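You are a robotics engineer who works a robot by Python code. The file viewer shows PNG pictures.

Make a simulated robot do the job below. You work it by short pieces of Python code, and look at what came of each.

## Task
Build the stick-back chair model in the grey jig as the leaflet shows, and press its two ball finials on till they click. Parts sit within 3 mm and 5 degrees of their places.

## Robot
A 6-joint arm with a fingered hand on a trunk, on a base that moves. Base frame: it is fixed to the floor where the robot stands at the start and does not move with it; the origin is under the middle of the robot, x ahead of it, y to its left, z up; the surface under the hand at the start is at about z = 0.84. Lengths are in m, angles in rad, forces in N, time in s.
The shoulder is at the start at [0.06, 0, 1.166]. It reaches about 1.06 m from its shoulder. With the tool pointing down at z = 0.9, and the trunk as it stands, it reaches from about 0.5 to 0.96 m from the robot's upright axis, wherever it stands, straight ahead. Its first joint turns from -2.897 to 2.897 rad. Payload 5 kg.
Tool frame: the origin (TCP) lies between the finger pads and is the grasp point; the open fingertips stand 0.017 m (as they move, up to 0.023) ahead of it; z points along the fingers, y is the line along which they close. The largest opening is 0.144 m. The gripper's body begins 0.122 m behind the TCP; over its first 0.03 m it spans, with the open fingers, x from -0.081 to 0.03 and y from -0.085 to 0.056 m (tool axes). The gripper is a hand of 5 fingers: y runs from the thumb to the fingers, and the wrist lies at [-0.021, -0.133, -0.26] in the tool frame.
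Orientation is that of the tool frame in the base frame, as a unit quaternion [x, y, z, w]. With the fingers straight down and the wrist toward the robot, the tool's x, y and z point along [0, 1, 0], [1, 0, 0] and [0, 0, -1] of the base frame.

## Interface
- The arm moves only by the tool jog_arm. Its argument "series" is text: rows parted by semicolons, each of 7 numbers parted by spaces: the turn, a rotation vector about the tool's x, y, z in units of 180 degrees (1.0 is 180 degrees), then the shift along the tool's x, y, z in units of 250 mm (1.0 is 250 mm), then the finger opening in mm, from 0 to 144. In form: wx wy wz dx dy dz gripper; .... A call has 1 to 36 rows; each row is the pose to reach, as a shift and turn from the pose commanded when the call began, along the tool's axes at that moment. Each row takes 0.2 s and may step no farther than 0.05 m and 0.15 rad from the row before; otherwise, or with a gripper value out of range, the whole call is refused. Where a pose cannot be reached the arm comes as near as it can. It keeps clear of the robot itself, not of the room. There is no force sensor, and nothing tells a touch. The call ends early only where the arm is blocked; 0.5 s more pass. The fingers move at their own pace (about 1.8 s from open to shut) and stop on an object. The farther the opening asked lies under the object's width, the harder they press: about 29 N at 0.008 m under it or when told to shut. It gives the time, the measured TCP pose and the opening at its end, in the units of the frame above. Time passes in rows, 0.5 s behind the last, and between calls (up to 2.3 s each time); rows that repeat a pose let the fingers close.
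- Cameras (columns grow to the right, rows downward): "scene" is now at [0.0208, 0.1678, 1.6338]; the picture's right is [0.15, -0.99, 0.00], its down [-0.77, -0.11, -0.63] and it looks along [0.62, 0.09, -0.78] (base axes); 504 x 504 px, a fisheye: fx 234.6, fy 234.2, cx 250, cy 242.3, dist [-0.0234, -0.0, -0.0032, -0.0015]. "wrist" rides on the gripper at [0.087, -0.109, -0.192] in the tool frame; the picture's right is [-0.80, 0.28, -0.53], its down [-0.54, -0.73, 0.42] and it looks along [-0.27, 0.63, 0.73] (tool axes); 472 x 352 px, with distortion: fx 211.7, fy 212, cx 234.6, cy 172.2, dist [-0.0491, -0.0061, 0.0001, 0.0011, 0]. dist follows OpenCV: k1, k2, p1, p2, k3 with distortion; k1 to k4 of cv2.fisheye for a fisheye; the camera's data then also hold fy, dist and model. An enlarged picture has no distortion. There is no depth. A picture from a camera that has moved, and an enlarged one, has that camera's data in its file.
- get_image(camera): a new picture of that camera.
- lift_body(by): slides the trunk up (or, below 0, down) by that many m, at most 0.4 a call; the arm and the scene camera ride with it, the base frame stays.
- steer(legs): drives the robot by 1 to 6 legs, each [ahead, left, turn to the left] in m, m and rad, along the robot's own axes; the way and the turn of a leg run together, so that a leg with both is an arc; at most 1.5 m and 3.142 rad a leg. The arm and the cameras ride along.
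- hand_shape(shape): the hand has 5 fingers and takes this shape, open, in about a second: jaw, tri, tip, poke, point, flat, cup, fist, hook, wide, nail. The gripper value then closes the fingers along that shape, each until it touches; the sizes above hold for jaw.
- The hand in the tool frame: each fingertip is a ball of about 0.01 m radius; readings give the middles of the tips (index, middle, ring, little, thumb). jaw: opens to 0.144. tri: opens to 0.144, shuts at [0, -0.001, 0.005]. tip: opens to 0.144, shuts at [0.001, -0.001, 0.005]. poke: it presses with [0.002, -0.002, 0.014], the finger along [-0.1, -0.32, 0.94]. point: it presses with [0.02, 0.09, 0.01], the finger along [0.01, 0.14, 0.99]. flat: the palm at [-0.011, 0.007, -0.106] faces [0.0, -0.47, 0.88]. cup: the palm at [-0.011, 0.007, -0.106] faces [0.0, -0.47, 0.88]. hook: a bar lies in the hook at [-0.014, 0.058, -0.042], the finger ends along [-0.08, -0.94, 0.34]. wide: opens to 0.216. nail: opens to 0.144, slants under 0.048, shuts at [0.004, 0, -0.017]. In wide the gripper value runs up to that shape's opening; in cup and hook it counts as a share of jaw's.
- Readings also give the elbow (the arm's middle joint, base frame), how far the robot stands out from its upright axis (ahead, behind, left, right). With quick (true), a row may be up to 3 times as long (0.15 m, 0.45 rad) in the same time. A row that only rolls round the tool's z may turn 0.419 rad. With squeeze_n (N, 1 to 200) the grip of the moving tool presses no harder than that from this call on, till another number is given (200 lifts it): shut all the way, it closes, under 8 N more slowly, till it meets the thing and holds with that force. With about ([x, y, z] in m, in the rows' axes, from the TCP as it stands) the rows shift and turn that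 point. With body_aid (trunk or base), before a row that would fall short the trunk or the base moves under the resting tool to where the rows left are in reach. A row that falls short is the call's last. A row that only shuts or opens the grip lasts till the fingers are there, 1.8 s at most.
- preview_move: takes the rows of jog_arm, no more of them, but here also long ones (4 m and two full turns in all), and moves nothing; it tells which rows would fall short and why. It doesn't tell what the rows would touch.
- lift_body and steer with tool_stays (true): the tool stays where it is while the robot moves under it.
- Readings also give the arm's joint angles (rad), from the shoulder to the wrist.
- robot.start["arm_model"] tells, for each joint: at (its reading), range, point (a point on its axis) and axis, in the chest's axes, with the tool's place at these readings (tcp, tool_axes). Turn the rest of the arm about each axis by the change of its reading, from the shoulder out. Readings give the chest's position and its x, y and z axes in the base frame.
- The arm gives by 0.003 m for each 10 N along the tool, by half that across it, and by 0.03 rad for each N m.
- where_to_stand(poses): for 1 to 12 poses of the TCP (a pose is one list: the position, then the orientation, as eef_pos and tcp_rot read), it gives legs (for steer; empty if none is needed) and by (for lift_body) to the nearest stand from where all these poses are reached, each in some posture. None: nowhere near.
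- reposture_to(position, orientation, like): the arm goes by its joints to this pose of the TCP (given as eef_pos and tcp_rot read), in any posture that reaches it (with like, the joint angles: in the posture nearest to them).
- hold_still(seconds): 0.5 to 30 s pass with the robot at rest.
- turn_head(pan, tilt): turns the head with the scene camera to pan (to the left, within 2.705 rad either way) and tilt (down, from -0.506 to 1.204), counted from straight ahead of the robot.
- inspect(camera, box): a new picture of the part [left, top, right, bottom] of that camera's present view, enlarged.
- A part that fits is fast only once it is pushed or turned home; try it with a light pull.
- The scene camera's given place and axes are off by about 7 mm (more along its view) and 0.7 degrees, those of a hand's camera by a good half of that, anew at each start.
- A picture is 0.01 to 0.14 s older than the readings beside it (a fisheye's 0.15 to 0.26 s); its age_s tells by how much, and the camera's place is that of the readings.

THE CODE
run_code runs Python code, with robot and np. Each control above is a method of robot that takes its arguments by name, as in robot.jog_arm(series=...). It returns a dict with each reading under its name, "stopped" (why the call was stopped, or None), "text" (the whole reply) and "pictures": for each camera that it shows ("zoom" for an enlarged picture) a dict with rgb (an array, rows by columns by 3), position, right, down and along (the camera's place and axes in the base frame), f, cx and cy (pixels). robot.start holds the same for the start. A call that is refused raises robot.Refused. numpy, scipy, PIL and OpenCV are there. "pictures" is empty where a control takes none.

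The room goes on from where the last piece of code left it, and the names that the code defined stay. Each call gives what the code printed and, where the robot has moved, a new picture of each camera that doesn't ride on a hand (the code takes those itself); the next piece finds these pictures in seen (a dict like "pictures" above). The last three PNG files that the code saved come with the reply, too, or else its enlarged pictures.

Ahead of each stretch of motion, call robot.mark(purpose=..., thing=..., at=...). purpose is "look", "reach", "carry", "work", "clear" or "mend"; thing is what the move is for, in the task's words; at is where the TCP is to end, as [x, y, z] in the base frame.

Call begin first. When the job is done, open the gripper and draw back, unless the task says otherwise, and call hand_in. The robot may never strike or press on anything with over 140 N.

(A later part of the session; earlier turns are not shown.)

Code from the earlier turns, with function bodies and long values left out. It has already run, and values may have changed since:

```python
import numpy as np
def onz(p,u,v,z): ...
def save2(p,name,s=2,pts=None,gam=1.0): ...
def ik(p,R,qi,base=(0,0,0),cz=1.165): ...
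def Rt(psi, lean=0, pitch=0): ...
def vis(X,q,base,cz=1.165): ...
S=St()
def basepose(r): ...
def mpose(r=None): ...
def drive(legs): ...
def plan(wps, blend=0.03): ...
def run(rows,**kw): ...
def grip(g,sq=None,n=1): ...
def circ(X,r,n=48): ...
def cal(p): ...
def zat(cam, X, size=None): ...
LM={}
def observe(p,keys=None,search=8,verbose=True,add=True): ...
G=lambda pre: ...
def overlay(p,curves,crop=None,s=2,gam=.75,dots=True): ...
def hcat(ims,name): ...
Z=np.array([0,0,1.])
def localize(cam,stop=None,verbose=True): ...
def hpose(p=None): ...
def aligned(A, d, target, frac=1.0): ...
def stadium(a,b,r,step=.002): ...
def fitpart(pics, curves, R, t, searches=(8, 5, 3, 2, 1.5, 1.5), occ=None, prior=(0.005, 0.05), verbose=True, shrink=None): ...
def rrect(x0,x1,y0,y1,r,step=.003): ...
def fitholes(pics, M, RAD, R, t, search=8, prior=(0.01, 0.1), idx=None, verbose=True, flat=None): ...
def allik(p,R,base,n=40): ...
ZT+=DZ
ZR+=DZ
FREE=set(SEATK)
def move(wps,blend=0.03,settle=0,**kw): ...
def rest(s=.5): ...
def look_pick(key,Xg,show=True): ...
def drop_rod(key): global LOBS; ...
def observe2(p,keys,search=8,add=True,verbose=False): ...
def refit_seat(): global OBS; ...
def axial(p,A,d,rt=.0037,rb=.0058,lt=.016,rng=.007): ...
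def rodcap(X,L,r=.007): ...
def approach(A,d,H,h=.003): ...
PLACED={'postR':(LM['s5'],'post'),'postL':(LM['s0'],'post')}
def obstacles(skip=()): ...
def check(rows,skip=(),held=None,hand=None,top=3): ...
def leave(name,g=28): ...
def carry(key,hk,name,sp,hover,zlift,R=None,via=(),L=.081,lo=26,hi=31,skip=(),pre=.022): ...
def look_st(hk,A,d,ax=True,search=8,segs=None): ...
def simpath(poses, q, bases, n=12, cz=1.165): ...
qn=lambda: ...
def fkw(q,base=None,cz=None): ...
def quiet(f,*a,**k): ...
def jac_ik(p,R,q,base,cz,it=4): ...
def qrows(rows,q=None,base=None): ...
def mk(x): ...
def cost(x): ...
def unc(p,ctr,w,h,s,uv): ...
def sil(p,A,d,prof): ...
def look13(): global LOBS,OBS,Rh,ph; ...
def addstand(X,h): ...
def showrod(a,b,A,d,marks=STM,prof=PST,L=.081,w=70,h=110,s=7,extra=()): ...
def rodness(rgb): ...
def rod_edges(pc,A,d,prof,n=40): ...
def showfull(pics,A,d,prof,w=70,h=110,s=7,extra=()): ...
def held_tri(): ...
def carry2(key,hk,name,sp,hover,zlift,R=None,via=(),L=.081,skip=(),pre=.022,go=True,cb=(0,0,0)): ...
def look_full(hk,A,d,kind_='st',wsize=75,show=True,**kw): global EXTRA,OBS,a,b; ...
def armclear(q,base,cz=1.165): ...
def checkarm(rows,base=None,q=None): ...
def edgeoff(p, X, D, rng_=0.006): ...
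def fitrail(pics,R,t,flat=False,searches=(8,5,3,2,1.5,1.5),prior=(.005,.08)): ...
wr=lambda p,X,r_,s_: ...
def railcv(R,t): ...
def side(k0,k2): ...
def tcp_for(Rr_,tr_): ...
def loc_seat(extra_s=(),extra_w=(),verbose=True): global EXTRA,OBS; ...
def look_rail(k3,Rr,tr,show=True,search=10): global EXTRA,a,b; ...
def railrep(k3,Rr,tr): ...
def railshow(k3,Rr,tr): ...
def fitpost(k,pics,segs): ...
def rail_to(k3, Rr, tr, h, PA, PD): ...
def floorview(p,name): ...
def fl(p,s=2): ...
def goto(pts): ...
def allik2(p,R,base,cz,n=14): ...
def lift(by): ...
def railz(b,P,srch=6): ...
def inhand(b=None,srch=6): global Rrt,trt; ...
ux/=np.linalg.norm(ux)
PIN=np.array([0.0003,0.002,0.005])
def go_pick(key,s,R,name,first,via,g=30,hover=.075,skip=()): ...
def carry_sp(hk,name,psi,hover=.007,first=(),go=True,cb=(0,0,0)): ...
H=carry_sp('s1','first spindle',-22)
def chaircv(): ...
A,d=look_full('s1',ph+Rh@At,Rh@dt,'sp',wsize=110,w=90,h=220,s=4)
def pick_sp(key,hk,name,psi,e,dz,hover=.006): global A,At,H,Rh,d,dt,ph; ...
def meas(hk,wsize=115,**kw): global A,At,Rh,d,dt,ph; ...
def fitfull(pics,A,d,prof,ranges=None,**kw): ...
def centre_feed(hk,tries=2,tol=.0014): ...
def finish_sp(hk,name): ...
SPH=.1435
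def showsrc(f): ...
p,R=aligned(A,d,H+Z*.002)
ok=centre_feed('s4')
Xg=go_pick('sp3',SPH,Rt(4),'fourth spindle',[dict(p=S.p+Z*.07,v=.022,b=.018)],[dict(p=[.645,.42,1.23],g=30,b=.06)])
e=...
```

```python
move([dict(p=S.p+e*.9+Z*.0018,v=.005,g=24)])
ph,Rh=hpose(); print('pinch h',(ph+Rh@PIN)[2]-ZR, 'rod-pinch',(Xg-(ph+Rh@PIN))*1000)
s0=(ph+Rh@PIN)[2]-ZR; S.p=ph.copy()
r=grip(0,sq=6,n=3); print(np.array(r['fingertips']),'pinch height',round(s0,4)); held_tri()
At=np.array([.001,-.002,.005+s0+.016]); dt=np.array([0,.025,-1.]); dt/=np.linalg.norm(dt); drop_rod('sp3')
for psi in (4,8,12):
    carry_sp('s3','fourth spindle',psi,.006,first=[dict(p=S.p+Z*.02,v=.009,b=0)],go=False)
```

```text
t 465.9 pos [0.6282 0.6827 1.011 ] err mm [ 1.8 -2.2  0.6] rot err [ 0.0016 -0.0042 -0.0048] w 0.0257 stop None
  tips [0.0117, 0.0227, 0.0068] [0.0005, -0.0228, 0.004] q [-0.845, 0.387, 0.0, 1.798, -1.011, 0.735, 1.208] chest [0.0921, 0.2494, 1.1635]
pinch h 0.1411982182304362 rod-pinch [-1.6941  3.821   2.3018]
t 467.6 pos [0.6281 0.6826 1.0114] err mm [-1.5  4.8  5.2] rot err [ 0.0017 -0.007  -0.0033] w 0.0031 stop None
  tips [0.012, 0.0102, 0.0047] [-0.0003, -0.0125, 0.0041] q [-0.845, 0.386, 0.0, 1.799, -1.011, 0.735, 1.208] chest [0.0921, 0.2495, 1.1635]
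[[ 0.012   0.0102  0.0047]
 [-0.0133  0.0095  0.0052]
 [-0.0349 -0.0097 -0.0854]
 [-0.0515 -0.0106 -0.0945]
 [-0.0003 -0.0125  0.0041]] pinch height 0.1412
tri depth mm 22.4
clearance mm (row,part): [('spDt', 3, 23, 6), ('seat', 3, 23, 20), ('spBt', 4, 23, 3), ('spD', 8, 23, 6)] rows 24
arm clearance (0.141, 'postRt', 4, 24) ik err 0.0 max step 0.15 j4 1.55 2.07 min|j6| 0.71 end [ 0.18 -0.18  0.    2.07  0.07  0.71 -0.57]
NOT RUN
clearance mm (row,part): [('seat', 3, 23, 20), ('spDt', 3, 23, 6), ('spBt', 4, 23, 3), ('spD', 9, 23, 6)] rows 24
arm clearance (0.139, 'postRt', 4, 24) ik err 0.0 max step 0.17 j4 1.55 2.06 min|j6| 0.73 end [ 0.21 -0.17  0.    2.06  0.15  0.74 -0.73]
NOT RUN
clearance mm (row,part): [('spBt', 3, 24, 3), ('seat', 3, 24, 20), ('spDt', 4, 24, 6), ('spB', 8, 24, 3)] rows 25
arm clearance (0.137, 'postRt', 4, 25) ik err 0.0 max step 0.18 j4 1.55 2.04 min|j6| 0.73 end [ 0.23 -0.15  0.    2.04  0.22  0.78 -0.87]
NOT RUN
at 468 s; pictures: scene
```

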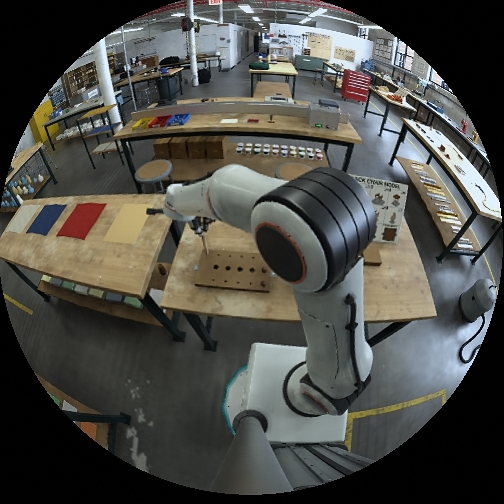

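```python
S.p=np.array([0.6285,0.6801,1.0081]); s0=.1431; At=np.array([.001,-.002,.005+s0+.016])
H=carry_sp('s3','fourth spindle',8,.007,first=[dict(p=S.p+Z*.02,v=.009,b=0)])
if H is not None and held_tri(): meas('s3')
```

```text
clearance mm (row,part): [('spDt', 4, 24, 6), ('spBt', 4, 24, 3), ('seat', 4, 24, 20), ('spD', 11, 24, 6)] rows 25
arm clearance (0.142, 'postRt', 4, 25) ik err 0.0 max step 0.16 j4 1.54 2.05 min|j6| 0.74 end [ 0.21 -0.17  0.    2.05  0.15  0.75 -0.73]
t 473.7 pos [0.6598 0.2254 1.1763] err mm [-1.7  5.2  2.8] rot err [-0.0002 -0.002  -0.0008] w 0.0011 stop None
  tips [0.0117, 0.0102, 0.0053] [0.0012, -0.0119, 0.0042] q [0.194, -0.187, 0.0, 2.059, 0.131, 0.749, -0.702] chest [0.0923, 0.2483, 1.1623]
t 474.2 pos [0.6597 0.2254 1.1763] err mm [-1.8  5.2  2.8] rot err [-0.0002 -0.002  -0.0008] w 0.0011 stop None
  tips [0.0117, 0.0102, 0.0053] [0.0012, -0.0119, 0.0042] q [0.194, -0.187, 0.0, 2.059, 0.131, 0.747, -0.702] chest [0.0923, 0.2482, 1.1623]
tri depth mm 20.8
 loc scene 12 0 [ 0.0019  0.001  -0.0001  0.0009 -0.0008  0.0007] rms 0.14 max 0.29
 loc wrist 4 0 [-0.001   0.0002 -0.001  -0.0002 -0.0015 -0.0011] rms 0.12 max 0.17
full fit tilt [ 1.2  -0.74] pts [(257, 283), (254, 329)] inl 0.79 dr [-0.   -0.02]
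foot - hole mm [-3.8  6.4  5.9]
in hand [ 0.0026 -0.0048  0.1664] [-0.015   0.0519 -0.9985] err [-1.8  5.2  2.8]
at 474 s; pictures: scene, o.png
```

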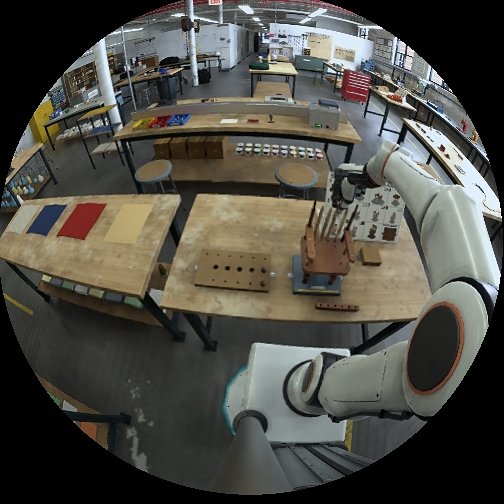

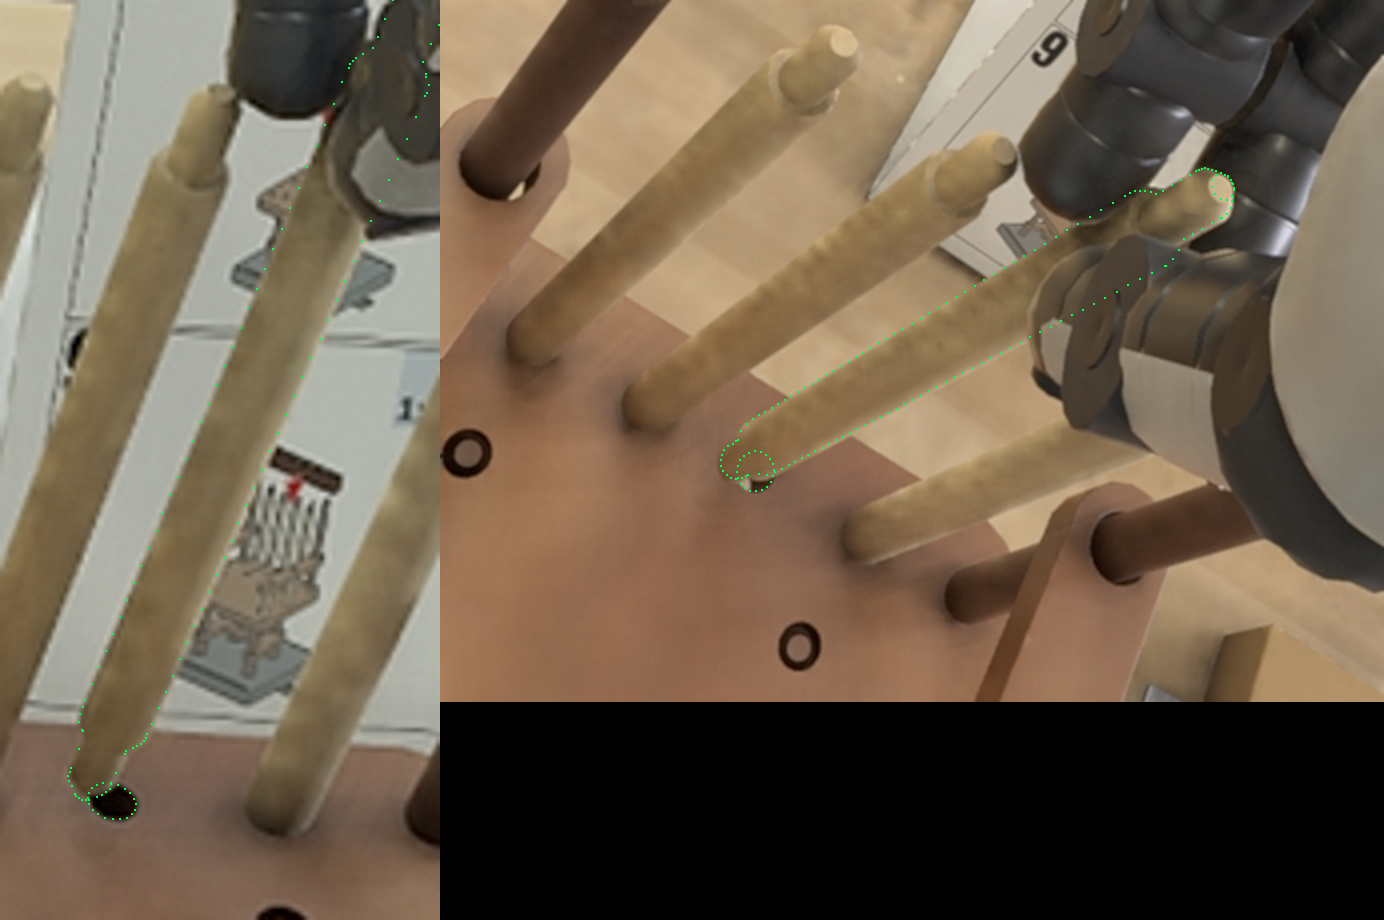

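```python
p,R=aligned(A,d,H+Z*.0018); dz=S.p[2]-p[2]
move([dict(p=p+Z*dz*.4,R=R,v=.006,b=.002),dict(p=p,v=.004)]); rest(); meas('s3')
```

```text
t 475.2 pos [0.6589 0.2204 1.1726] err mm [-2.9  4.4  3.2] rot err [ 0.0041 -0.     -0.0009] w 0.0011 stop None
  tips [0.0117, 0.0102, 0.0053] [0.0012, -0.0119, 0.0042] q [0.204, -0.195, 0.0, 2.084, 0.157, 0.712, -0.723] chest [0.0922, 0.2482, 1.1623]
t 475.7 pos [0.6589 0.2204 1.1727] err mm [-2.9  4.4  3.3] rot err [ 0.0041 -0.     -0.0009] w 0.0011 stop None
  tips [0.0117, 0.0102, 0.0053] [0.0012, -0.0119, 0.0042] q [0.202, -0.195, 0.0, 2.084, 0.155, 0.712, -0.723] chest [0.0922, 0.2482, 1.1623]
 loc scene 12 0 [ 0.0019  0.001  -0.      0.0009 -0.0008  0.0007] rms 0.14 max 0.31
 loc wrist 4 0 [-0.0003  0.001   0.     -0.0002 -0.0007 -0.0011] rms 0.11 max 0.21
full fit tilt [ 0.04 -0.1 ] pts [(250, 278), (228, 328)] inl 0.81 dr [-0.01 -0.01]
foot - hole mm [-0.8 -0.8  2.1]
in hand [ 0.0024 -0.0046  0.166 ] [-0.0138  0.0499 -0.9987] err [-2.9  4.4  3.3]
at 476 s; pictures: scene, o.png
```

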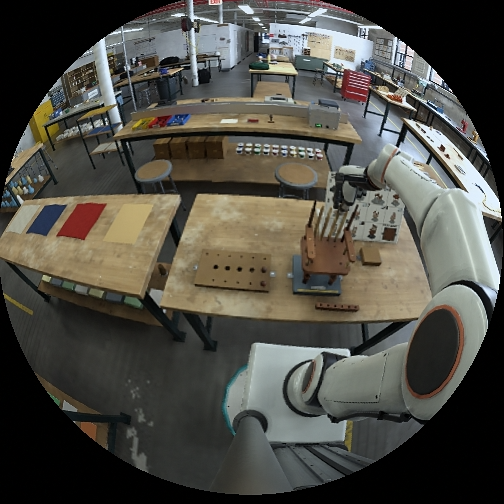

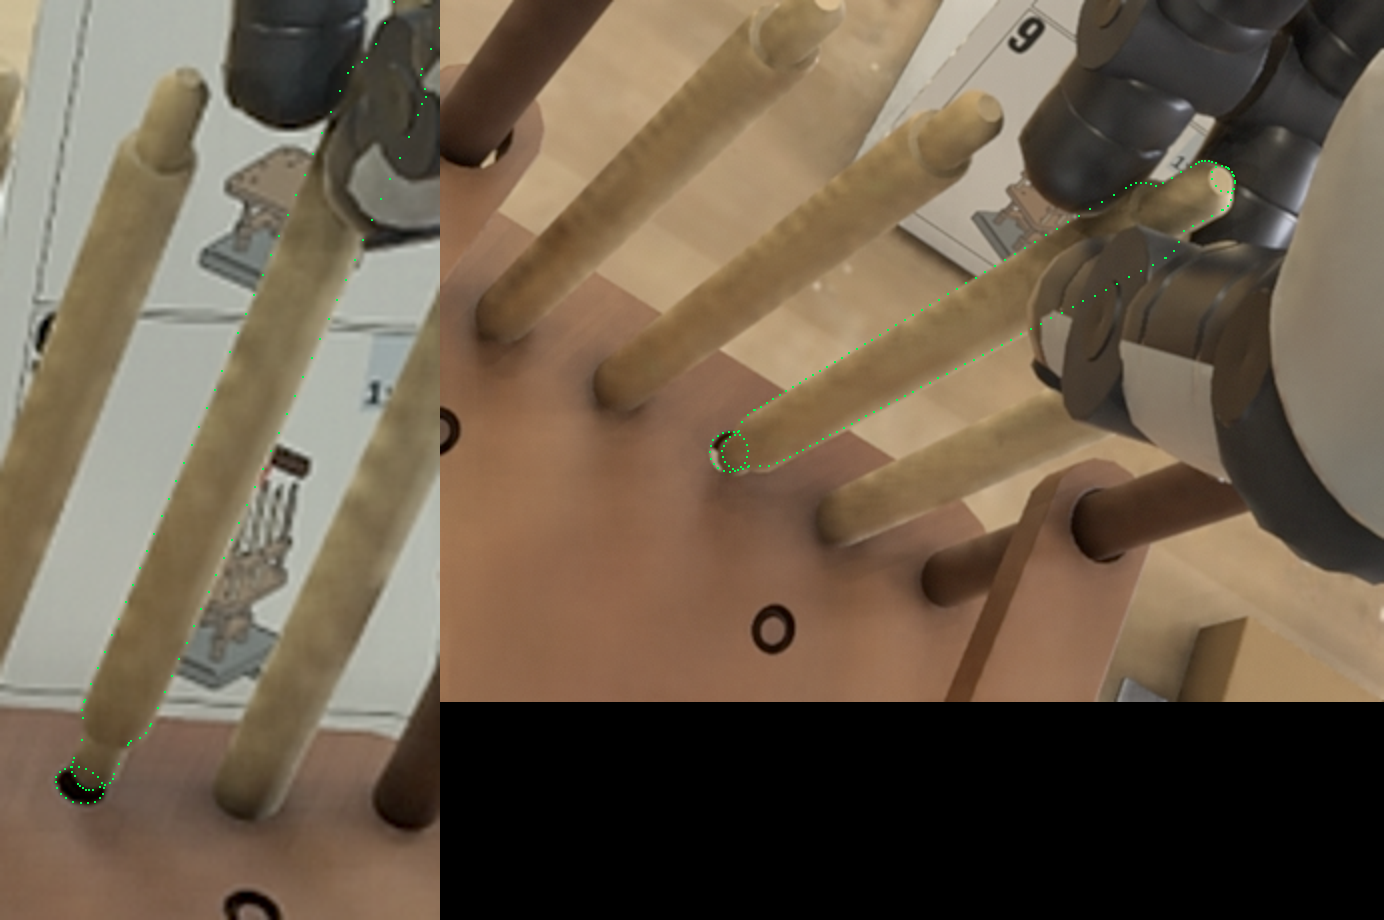

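```python
ok=centre_feed('s3'); print(ok)
a_=zat('scene',[LM['s3']+Z*.13]); save2(overlay(a_,[],None,2),'p.png') if False else hcat([overlay(a_,[],None,2)],'p.png')
```

```text
t 476.5 pos [0.6599 0.2205 1.1615] err mm [-2.3  4.2  2.2] rot err [ 0.0013 -0.0002 -0.0025] w 0.0012 stop None
  tips [0.012, 0.0091, 0.0058] [-0.0005, -0.0129, 0.0036] q [0.201, -0.187, 0.0, 2.101, 0.176, 0.682, -0.728] chest [0.0923, 0.2482, 1.1623]
t 477.0 pos [0.6598 0.2204 1.1616] err mm [-2.4  4.1  2.3] rot err [ 0.0041  0.     -0.0025] w 0.0012 stop None
  tips [0.012, 0.0091, 0.0058] [-0.0005, -0.0129, 0.0036] q [0.201, -0.187, 0.0, 2.101, 0.176, 0.681, -0.728] chest [0.0923, 0.2482, 1.1623]
 loc scene 12 0 [ 0.0019  0.001  -0.0001  0.0008 -0.0008  0.0007] rms 0.13 max 0.27
 loc wrist 4 0 [-0.0001 -0.0002  0.0003  0.0013 -0.0008 -0.0019] rms 0.17 max 0.34
full fit tilt [-0.31 -0.16] pts [(214, 273), (214, 327)] inl 0.83 dr [-0.01 -0.01]
foot - hole mm [ 0.7 -0.2 -8.5]
in hand [ 0.0023 -0.0034  0.1664] [-0.0133  0.0427 -0.999 ] err [-2.4  4.1  2.3]
True
at 477 s; pictures: scene, o.png, p.png
```

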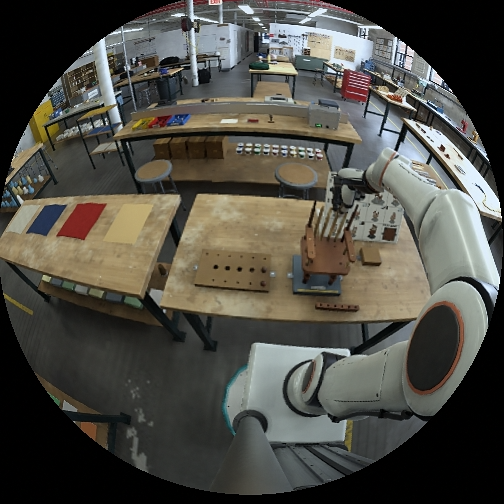

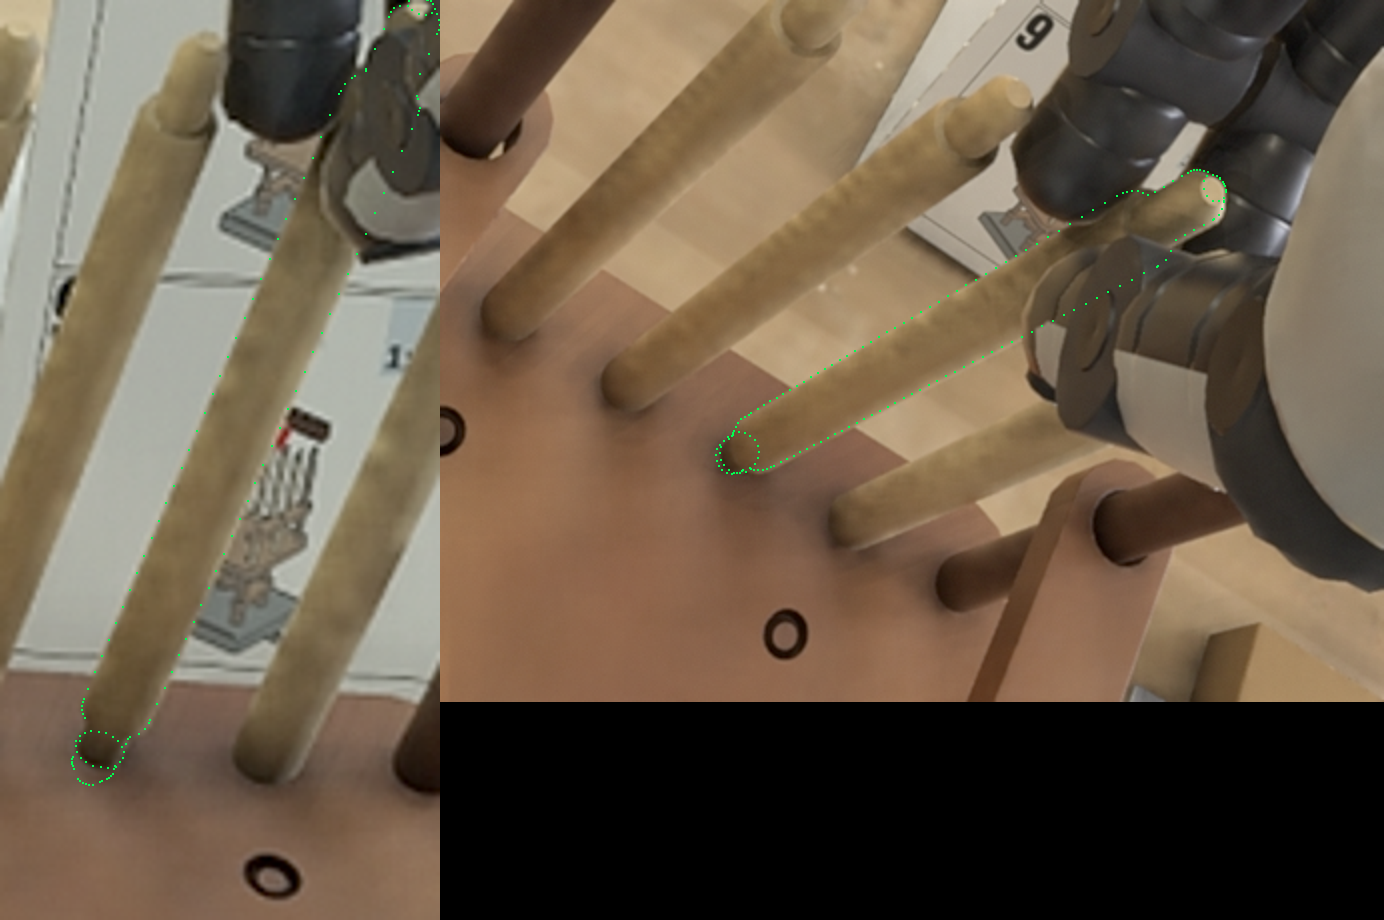

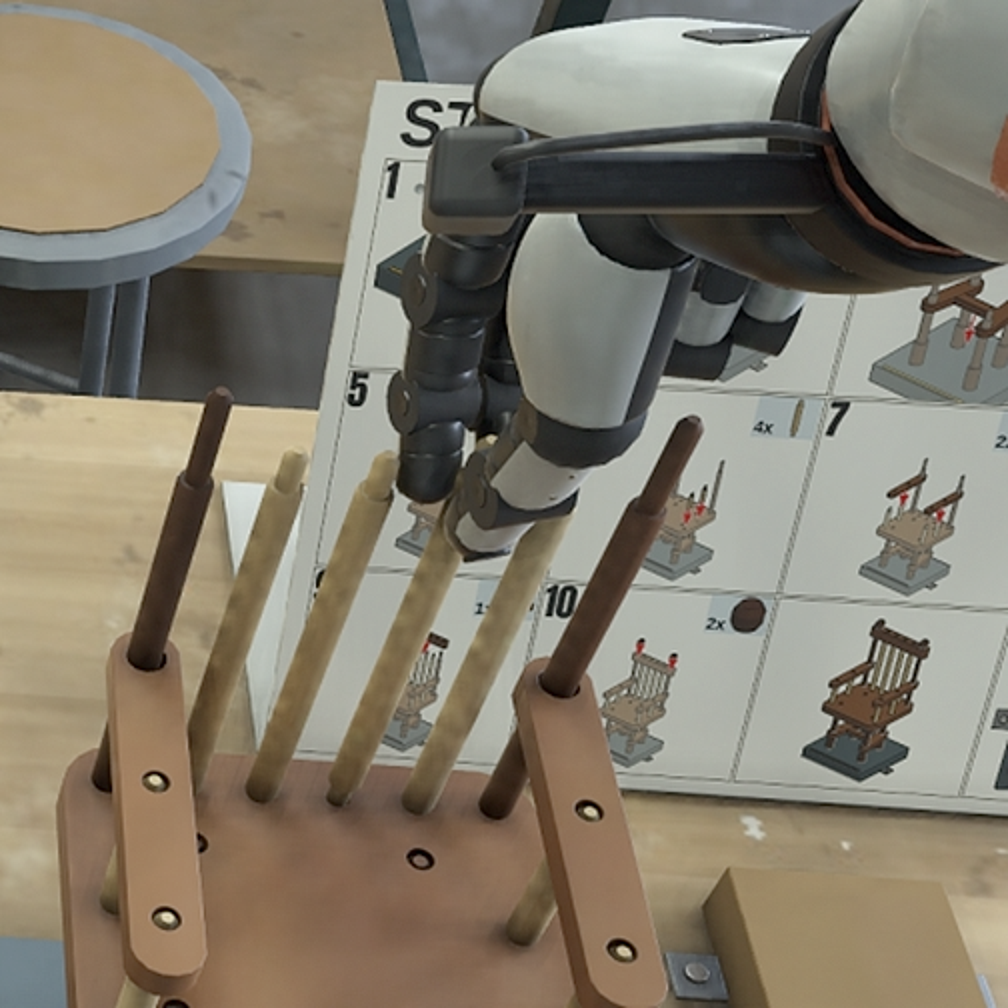

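```python
move([dict(p=S.p+np.array([0.0003,-.0005,0])-Z*((A-H)[2]+.0148),v=.004)])
robot.mark(purpose='clear',thing='fourth spindle',at=list(S.p+Z*.06)); grip(26,n=1)
FREE.discard('s3'); addstand(LM['s3'],.166); S.p=mpose()[0]-[0,.001,.001]
rest()
a_=zat('scene',[LM['s3']+Z*.09]); b_=zat('wrist',[LM['s3']+Z*.09],150)
c_=zat('scene',G('c'))
hcat([overlay(a_,[],None,1),overlay(b_,[],None,1),overlay(c_,[],None,1)],'p.png')
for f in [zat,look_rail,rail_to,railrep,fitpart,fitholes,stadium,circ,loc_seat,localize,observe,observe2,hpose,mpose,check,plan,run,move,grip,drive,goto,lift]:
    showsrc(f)
```

```text
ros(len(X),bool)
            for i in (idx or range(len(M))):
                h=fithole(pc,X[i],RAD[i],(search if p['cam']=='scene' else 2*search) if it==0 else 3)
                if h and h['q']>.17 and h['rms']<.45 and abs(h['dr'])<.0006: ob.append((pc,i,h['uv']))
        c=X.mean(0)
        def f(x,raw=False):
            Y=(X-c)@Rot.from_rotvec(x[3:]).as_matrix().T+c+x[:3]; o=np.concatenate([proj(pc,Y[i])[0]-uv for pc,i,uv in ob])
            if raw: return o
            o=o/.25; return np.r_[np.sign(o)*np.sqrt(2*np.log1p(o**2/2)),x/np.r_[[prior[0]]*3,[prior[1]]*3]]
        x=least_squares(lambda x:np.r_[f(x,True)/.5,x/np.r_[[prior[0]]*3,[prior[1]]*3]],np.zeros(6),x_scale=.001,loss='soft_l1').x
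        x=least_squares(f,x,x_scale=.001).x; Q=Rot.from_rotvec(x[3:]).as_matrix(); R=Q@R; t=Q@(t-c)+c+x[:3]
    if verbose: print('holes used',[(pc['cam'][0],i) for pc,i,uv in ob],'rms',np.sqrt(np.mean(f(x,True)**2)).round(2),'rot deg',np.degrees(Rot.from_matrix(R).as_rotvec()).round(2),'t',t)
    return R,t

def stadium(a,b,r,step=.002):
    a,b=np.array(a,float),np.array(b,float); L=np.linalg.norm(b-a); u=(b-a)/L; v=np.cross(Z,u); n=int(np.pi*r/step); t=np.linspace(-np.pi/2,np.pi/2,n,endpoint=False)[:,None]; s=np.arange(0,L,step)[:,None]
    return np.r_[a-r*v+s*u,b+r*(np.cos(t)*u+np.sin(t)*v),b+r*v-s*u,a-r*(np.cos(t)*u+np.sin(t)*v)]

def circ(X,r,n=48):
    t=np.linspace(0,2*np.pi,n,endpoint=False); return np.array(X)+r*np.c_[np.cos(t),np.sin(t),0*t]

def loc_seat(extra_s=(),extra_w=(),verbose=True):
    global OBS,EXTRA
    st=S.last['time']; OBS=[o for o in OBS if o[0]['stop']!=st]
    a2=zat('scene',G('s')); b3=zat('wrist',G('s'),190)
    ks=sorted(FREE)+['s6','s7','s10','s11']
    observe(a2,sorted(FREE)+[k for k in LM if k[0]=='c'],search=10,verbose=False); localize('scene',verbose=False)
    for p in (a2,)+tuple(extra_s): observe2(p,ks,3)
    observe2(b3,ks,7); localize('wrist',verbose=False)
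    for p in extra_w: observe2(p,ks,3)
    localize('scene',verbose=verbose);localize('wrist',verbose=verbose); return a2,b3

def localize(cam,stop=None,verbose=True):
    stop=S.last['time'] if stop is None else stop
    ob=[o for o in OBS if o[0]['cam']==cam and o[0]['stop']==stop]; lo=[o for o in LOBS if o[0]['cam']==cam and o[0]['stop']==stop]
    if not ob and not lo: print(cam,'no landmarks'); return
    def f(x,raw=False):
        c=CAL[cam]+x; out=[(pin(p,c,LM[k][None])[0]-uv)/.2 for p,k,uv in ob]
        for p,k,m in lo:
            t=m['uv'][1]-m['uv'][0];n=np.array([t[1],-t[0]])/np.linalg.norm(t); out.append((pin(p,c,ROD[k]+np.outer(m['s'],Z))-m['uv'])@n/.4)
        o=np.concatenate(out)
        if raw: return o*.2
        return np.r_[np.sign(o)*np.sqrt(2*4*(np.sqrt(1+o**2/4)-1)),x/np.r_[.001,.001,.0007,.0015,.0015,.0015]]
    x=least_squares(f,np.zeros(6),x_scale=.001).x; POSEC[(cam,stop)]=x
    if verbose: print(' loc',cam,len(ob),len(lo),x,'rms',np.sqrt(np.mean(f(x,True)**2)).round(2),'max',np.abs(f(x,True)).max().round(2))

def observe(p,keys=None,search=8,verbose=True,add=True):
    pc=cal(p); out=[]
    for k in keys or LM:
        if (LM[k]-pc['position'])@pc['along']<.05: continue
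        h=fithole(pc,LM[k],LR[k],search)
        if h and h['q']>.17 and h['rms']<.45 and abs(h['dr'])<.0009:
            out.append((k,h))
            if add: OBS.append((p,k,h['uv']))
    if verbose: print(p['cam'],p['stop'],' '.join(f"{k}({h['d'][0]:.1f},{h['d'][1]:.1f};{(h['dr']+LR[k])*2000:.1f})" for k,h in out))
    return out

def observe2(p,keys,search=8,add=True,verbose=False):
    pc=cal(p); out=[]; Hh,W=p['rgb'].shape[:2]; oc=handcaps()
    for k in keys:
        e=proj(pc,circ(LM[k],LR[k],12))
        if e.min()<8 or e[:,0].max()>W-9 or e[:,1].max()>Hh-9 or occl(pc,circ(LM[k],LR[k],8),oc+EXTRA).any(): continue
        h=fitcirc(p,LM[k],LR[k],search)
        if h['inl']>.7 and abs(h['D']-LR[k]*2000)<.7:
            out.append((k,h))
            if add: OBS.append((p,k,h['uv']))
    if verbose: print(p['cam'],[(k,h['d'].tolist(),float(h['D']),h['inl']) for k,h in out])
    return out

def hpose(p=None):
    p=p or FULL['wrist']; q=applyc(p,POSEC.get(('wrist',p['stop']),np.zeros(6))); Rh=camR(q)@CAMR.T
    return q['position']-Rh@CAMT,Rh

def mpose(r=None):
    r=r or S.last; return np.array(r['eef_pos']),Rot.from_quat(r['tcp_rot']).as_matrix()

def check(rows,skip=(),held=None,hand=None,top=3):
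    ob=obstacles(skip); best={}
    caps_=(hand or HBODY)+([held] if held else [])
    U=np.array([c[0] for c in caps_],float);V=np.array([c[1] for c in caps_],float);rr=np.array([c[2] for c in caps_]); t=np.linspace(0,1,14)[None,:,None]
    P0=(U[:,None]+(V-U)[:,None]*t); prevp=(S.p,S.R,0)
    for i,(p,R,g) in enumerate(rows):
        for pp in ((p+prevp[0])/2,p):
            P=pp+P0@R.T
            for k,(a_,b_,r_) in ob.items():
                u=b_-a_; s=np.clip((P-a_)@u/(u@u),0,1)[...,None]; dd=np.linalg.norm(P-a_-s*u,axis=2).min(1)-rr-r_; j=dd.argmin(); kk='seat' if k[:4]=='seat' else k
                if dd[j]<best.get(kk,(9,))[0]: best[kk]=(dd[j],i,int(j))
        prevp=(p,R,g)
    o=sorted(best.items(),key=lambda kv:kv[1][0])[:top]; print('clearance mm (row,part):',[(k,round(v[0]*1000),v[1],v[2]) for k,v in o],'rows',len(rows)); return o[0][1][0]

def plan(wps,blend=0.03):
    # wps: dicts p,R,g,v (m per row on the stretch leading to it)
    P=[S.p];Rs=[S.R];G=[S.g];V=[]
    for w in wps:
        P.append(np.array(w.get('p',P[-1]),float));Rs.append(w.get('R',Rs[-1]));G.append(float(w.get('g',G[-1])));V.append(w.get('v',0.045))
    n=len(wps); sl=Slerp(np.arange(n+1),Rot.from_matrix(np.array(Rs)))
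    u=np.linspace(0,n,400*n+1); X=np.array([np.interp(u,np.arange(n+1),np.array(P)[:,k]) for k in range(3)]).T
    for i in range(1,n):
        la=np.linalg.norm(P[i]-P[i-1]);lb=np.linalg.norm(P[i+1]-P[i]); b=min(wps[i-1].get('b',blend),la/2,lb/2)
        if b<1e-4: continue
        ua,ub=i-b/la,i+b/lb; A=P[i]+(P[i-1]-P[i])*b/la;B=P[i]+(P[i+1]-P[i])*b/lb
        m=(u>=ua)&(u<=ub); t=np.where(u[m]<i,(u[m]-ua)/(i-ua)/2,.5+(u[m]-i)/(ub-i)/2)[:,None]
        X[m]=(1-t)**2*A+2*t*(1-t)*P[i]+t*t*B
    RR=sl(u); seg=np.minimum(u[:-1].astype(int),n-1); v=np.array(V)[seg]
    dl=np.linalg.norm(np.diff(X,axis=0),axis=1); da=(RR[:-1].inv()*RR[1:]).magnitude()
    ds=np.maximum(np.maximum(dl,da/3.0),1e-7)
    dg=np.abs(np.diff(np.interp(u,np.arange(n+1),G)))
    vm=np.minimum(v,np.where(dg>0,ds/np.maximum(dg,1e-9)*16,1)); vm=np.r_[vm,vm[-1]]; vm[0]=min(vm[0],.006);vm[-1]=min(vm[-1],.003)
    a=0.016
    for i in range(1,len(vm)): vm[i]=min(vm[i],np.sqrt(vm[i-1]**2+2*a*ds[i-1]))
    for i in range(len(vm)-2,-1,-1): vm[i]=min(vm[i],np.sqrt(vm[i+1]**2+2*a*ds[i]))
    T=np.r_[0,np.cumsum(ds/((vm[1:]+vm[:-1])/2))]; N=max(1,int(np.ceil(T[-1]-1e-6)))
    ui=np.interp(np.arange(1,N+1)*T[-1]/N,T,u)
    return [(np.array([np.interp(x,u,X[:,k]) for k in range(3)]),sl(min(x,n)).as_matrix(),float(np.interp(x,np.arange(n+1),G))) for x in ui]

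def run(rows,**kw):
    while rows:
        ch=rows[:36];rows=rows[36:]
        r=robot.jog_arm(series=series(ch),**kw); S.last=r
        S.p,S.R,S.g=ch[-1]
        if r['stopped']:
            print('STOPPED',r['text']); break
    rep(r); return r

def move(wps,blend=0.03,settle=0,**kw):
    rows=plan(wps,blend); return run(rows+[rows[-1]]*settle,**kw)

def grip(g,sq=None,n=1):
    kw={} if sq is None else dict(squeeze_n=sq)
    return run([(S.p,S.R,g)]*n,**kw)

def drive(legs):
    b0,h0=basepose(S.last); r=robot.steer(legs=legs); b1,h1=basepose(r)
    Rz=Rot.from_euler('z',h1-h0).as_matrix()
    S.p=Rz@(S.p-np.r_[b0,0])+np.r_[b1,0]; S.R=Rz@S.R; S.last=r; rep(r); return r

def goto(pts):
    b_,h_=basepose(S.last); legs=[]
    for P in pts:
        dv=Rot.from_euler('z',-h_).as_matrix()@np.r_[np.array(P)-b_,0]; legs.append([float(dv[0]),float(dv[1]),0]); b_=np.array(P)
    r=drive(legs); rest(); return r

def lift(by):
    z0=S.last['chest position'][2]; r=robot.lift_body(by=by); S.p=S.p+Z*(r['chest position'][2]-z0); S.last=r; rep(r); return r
at 480 s; pictures: scene, p.png
```

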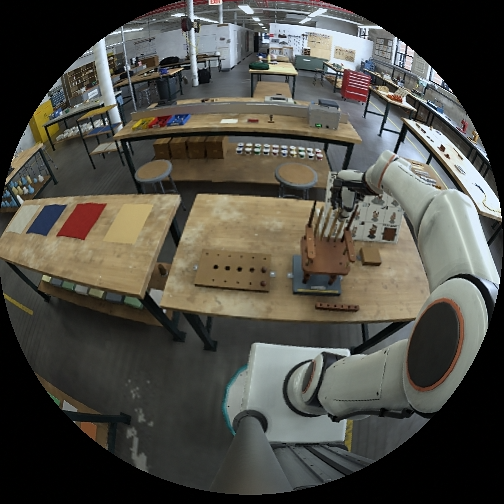

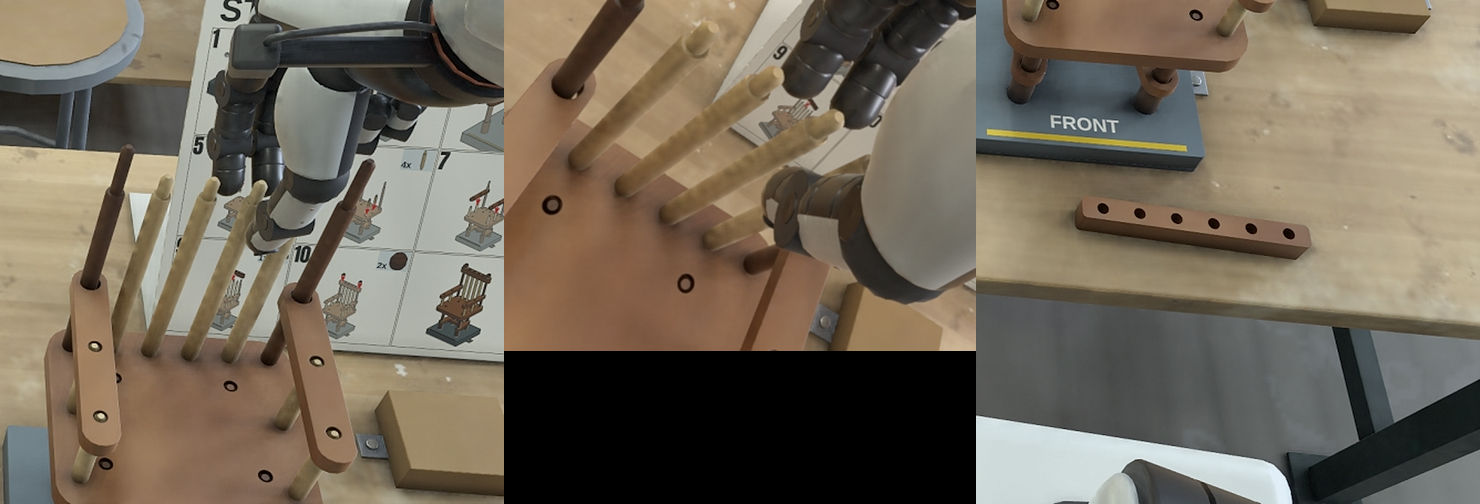

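```python
from PIL import Image
def ins(cam,box): 
    return robot.inspect(camera=cam,box=box)['pictures']['zoom']['rgb']
i1=ins('scene',[325,215,365,245]); i2=ins('scene',[355,215,400,245]); i3=ins('scene',[312,292,364,322])
print(i1.shape,i2.shape,i3.shape)
ims=[np.array(Image.fromarray(i).resize((900,int(900*i.shape[0]/i.shape[1])),Image.LANCZOS)) for i in (i1,i2,i3)]
Image.fromarray(ims[0]).save('a1.png');Image.fromarray(ims[1]).save('a2.png');Image.fromarray(ims[2]).save('a3.png')
import os; print(sorted(os.listdir('.'))[:200])
```

```text
(504, 504, 3) (504, 504, 3) (504, 504, 3)
['.link', '.mark', '.new', '.shown', 'a.png', 'a1.png', 'a2.png', 'a3.png', 'b.png', 'cap.png', 'jig.png', 'l1.png', 'l2.png', 'leaf.png', 'mid.png', 'now.json', 'o.png', 'o2.png', 'o3.png', 'p.png', 'pics', 'printed.txt', 'q.png', 'r.png', 'rack.png', 's.png', 'w.png', 'wc.png', 'wh.png', 'wj.png', 'wr.png', 'ws.png', 'za.png', 'zall.png', 'zb.png', 'zh.png', 'zs.png']
at 480 s; pictures: a1.png, a2.png, a3.png
```

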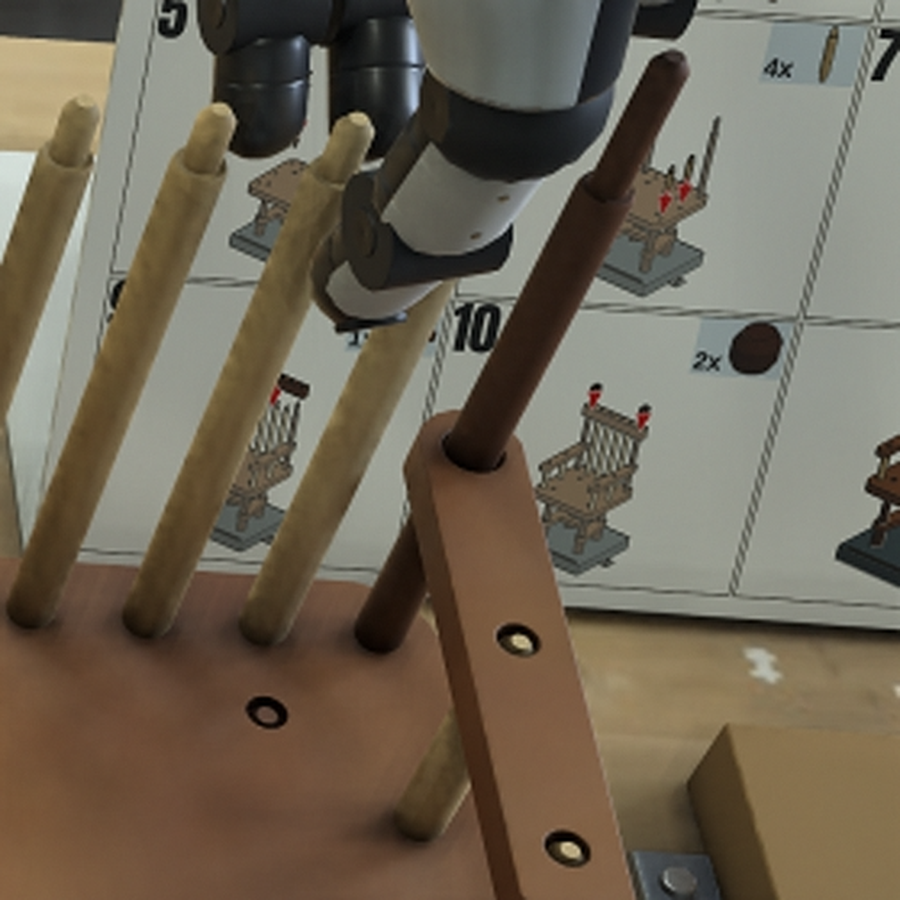

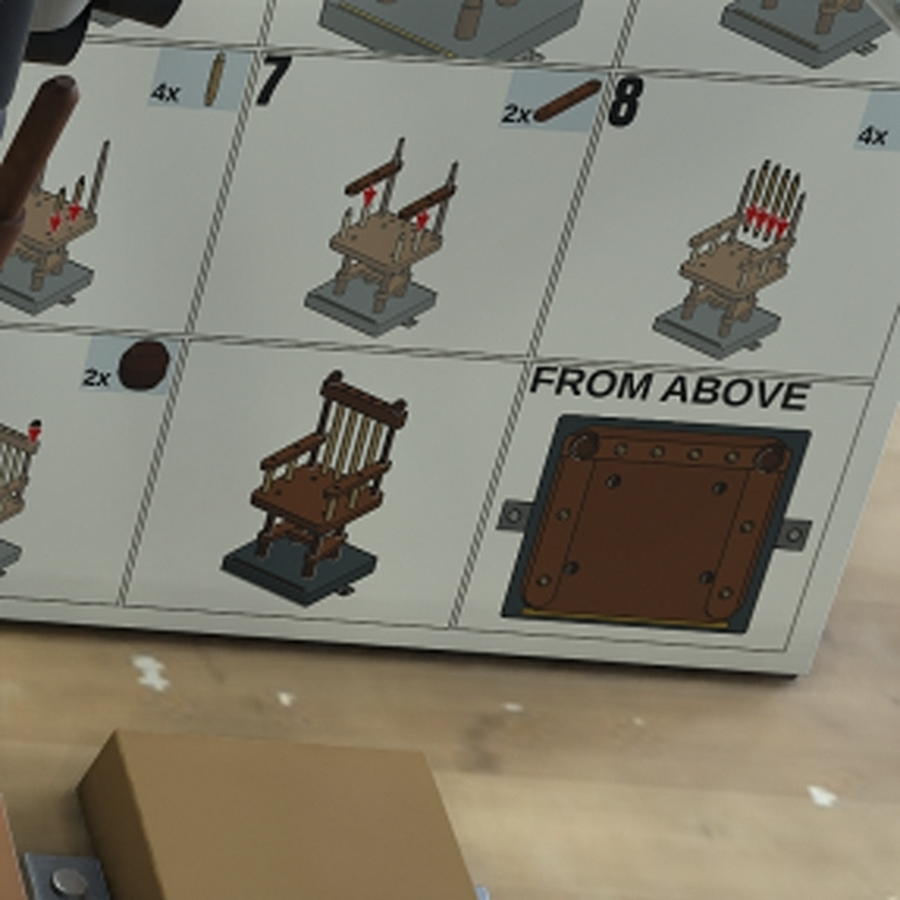

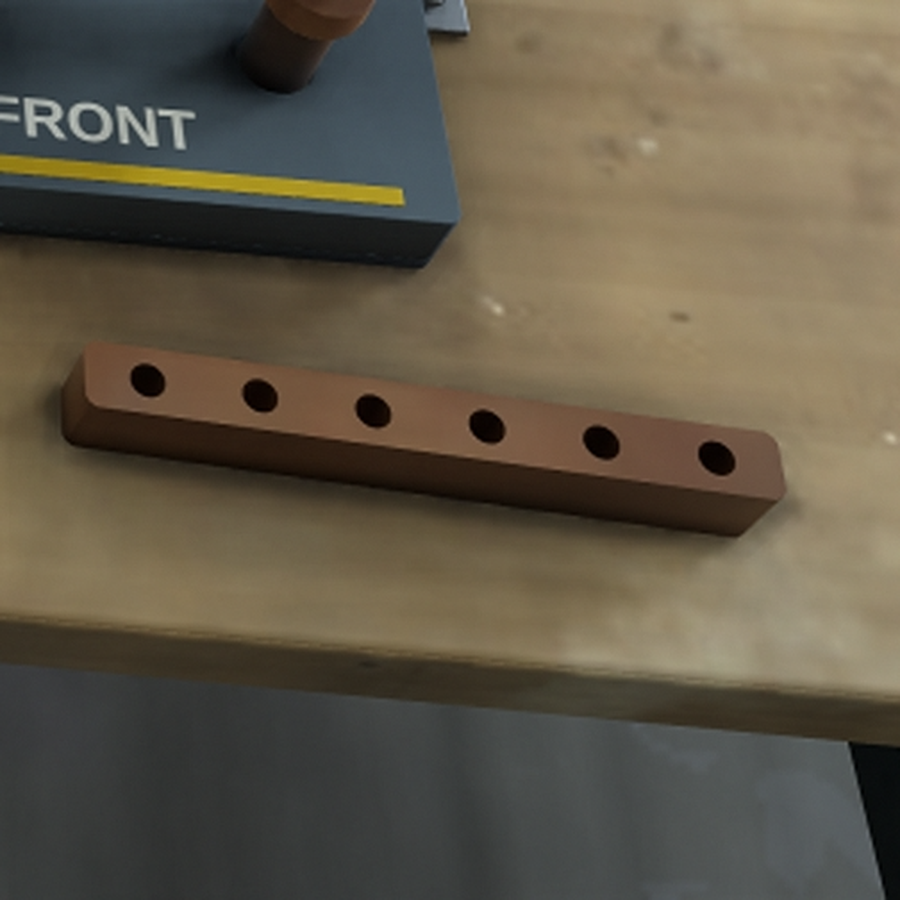

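```python
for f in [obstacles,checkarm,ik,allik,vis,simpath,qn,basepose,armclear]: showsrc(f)
a2,b3=loc_seat()
c_=zat('scene',G('c')+[0,0,0]); pc=cal(c_)
# jig corner
for nm,uv,z in [('jig top FR',(226,157),.868),('jig bottom FR',(216,168),ZT)]:
    print(nm,onz(pc,*uv,z))
Cc=G('c').mean(0); ux=LM['c0']-LM['c5']; ux/=np.linalg.norm(ux); print(Cc,ux,np.degrees(np.arctan2(-ux[0],ux[1])))
def rrect(L,W,r,step=.0015):
    pts=[]
    for i,(sx,sy) in enumerate([(1,1),(-1,1),(-1,-1),(1,-1)]):
        c=np.array([sx*(L/2-r),sy*(W/2-r)]); t=np.linspace(i*np.pi/2,(i+1)*np.pi/2,5); arc=c+r*np.c_[np.cos(t),np.sin(t)]; pts.append(arc)
    out=[]
    for i in range(4):
        out+=list(pts[i]); a_,b_=pts[i][-1],pts[(i+1)%4][0]; n=int(np.linalg.norm(b_-a_)/step); out+=[a_+(b_-a_)*j/n for j in range(1,n)]
    out=np.array(out); return np.c_[out,np.zeros(len(out))]
Rc=np.c_[ux,np.cross(Z,ux),Z]; tc=Cc.copy()
CM=np.array([[(2.5-i)*.0279,0,0] for i in range(6)])
def crestcv(R,t,L=.169,W=.0195,Hc=.0245,step=.003): 
    o=rrect(L,W,.004,step); return [o@R.T+t,(o-Z*Hc)@R.T+t]+[circ(m,.0043,16)@R.T+t for m in CM]
hcat([overlay(c_,crestcv(Rc,tc),([Cc],280,140),5)],'o.png')
```

```text
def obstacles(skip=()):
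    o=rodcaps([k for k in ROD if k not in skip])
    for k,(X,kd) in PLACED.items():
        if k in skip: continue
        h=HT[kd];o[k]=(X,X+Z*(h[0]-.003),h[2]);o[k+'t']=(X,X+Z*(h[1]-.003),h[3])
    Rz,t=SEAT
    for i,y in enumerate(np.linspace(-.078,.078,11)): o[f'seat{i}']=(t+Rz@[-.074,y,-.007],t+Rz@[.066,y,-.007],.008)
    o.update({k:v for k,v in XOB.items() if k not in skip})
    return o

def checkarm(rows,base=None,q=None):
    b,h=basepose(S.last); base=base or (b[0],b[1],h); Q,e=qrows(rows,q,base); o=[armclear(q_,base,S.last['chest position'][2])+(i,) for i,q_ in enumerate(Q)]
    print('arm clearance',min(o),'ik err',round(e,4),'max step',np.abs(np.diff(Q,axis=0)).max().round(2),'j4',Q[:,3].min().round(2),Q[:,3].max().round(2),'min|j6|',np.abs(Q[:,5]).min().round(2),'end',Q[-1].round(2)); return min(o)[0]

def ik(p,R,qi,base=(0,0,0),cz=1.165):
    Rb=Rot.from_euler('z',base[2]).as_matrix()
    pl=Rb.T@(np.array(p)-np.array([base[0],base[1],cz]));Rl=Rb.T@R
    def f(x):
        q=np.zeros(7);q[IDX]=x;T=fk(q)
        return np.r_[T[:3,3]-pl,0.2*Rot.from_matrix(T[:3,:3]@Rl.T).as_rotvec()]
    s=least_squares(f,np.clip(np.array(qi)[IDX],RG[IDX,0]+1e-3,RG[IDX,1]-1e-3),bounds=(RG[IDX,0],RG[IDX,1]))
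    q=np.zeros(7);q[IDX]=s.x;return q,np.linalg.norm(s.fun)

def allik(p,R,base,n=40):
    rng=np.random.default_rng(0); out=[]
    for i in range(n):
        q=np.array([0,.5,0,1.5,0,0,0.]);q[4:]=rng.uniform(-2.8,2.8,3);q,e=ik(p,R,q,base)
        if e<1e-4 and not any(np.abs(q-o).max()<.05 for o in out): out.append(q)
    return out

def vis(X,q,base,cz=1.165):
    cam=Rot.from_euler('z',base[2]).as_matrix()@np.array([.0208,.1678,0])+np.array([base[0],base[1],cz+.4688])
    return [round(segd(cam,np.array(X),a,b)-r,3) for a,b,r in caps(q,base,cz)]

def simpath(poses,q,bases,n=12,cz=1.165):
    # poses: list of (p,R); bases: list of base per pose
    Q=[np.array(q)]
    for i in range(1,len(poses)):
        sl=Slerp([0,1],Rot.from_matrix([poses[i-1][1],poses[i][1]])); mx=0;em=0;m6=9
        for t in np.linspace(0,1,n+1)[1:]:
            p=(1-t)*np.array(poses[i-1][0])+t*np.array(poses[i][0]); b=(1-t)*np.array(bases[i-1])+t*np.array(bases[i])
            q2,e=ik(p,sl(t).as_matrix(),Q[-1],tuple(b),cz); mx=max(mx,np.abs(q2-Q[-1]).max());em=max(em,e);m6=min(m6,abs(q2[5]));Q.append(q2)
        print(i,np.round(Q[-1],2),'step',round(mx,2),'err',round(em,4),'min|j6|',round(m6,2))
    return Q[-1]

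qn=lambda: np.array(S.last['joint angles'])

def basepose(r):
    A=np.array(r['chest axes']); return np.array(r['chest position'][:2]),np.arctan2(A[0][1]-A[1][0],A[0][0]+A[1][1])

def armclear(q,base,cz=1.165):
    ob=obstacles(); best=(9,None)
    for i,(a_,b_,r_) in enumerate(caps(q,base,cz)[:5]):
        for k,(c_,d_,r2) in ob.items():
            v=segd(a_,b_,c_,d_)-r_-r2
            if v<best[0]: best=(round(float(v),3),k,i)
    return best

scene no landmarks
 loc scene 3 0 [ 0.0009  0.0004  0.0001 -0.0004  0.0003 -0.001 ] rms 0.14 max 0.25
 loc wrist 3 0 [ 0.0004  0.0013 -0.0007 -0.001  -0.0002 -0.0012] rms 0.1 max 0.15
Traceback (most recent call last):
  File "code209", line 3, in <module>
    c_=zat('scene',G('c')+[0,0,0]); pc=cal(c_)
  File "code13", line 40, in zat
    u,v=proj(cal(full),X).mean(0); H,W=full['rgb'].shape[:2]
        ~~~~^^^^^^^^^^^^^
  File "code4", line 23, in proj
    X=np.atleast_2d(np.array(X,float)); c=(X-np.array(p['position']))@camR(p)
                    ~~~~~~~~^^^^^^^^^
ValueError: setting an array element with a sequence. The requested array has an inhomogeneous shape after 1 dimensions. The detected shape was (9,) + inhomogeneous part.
at 480 s; pictures: 1252_zoom.png, 1253_zoom.png
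```

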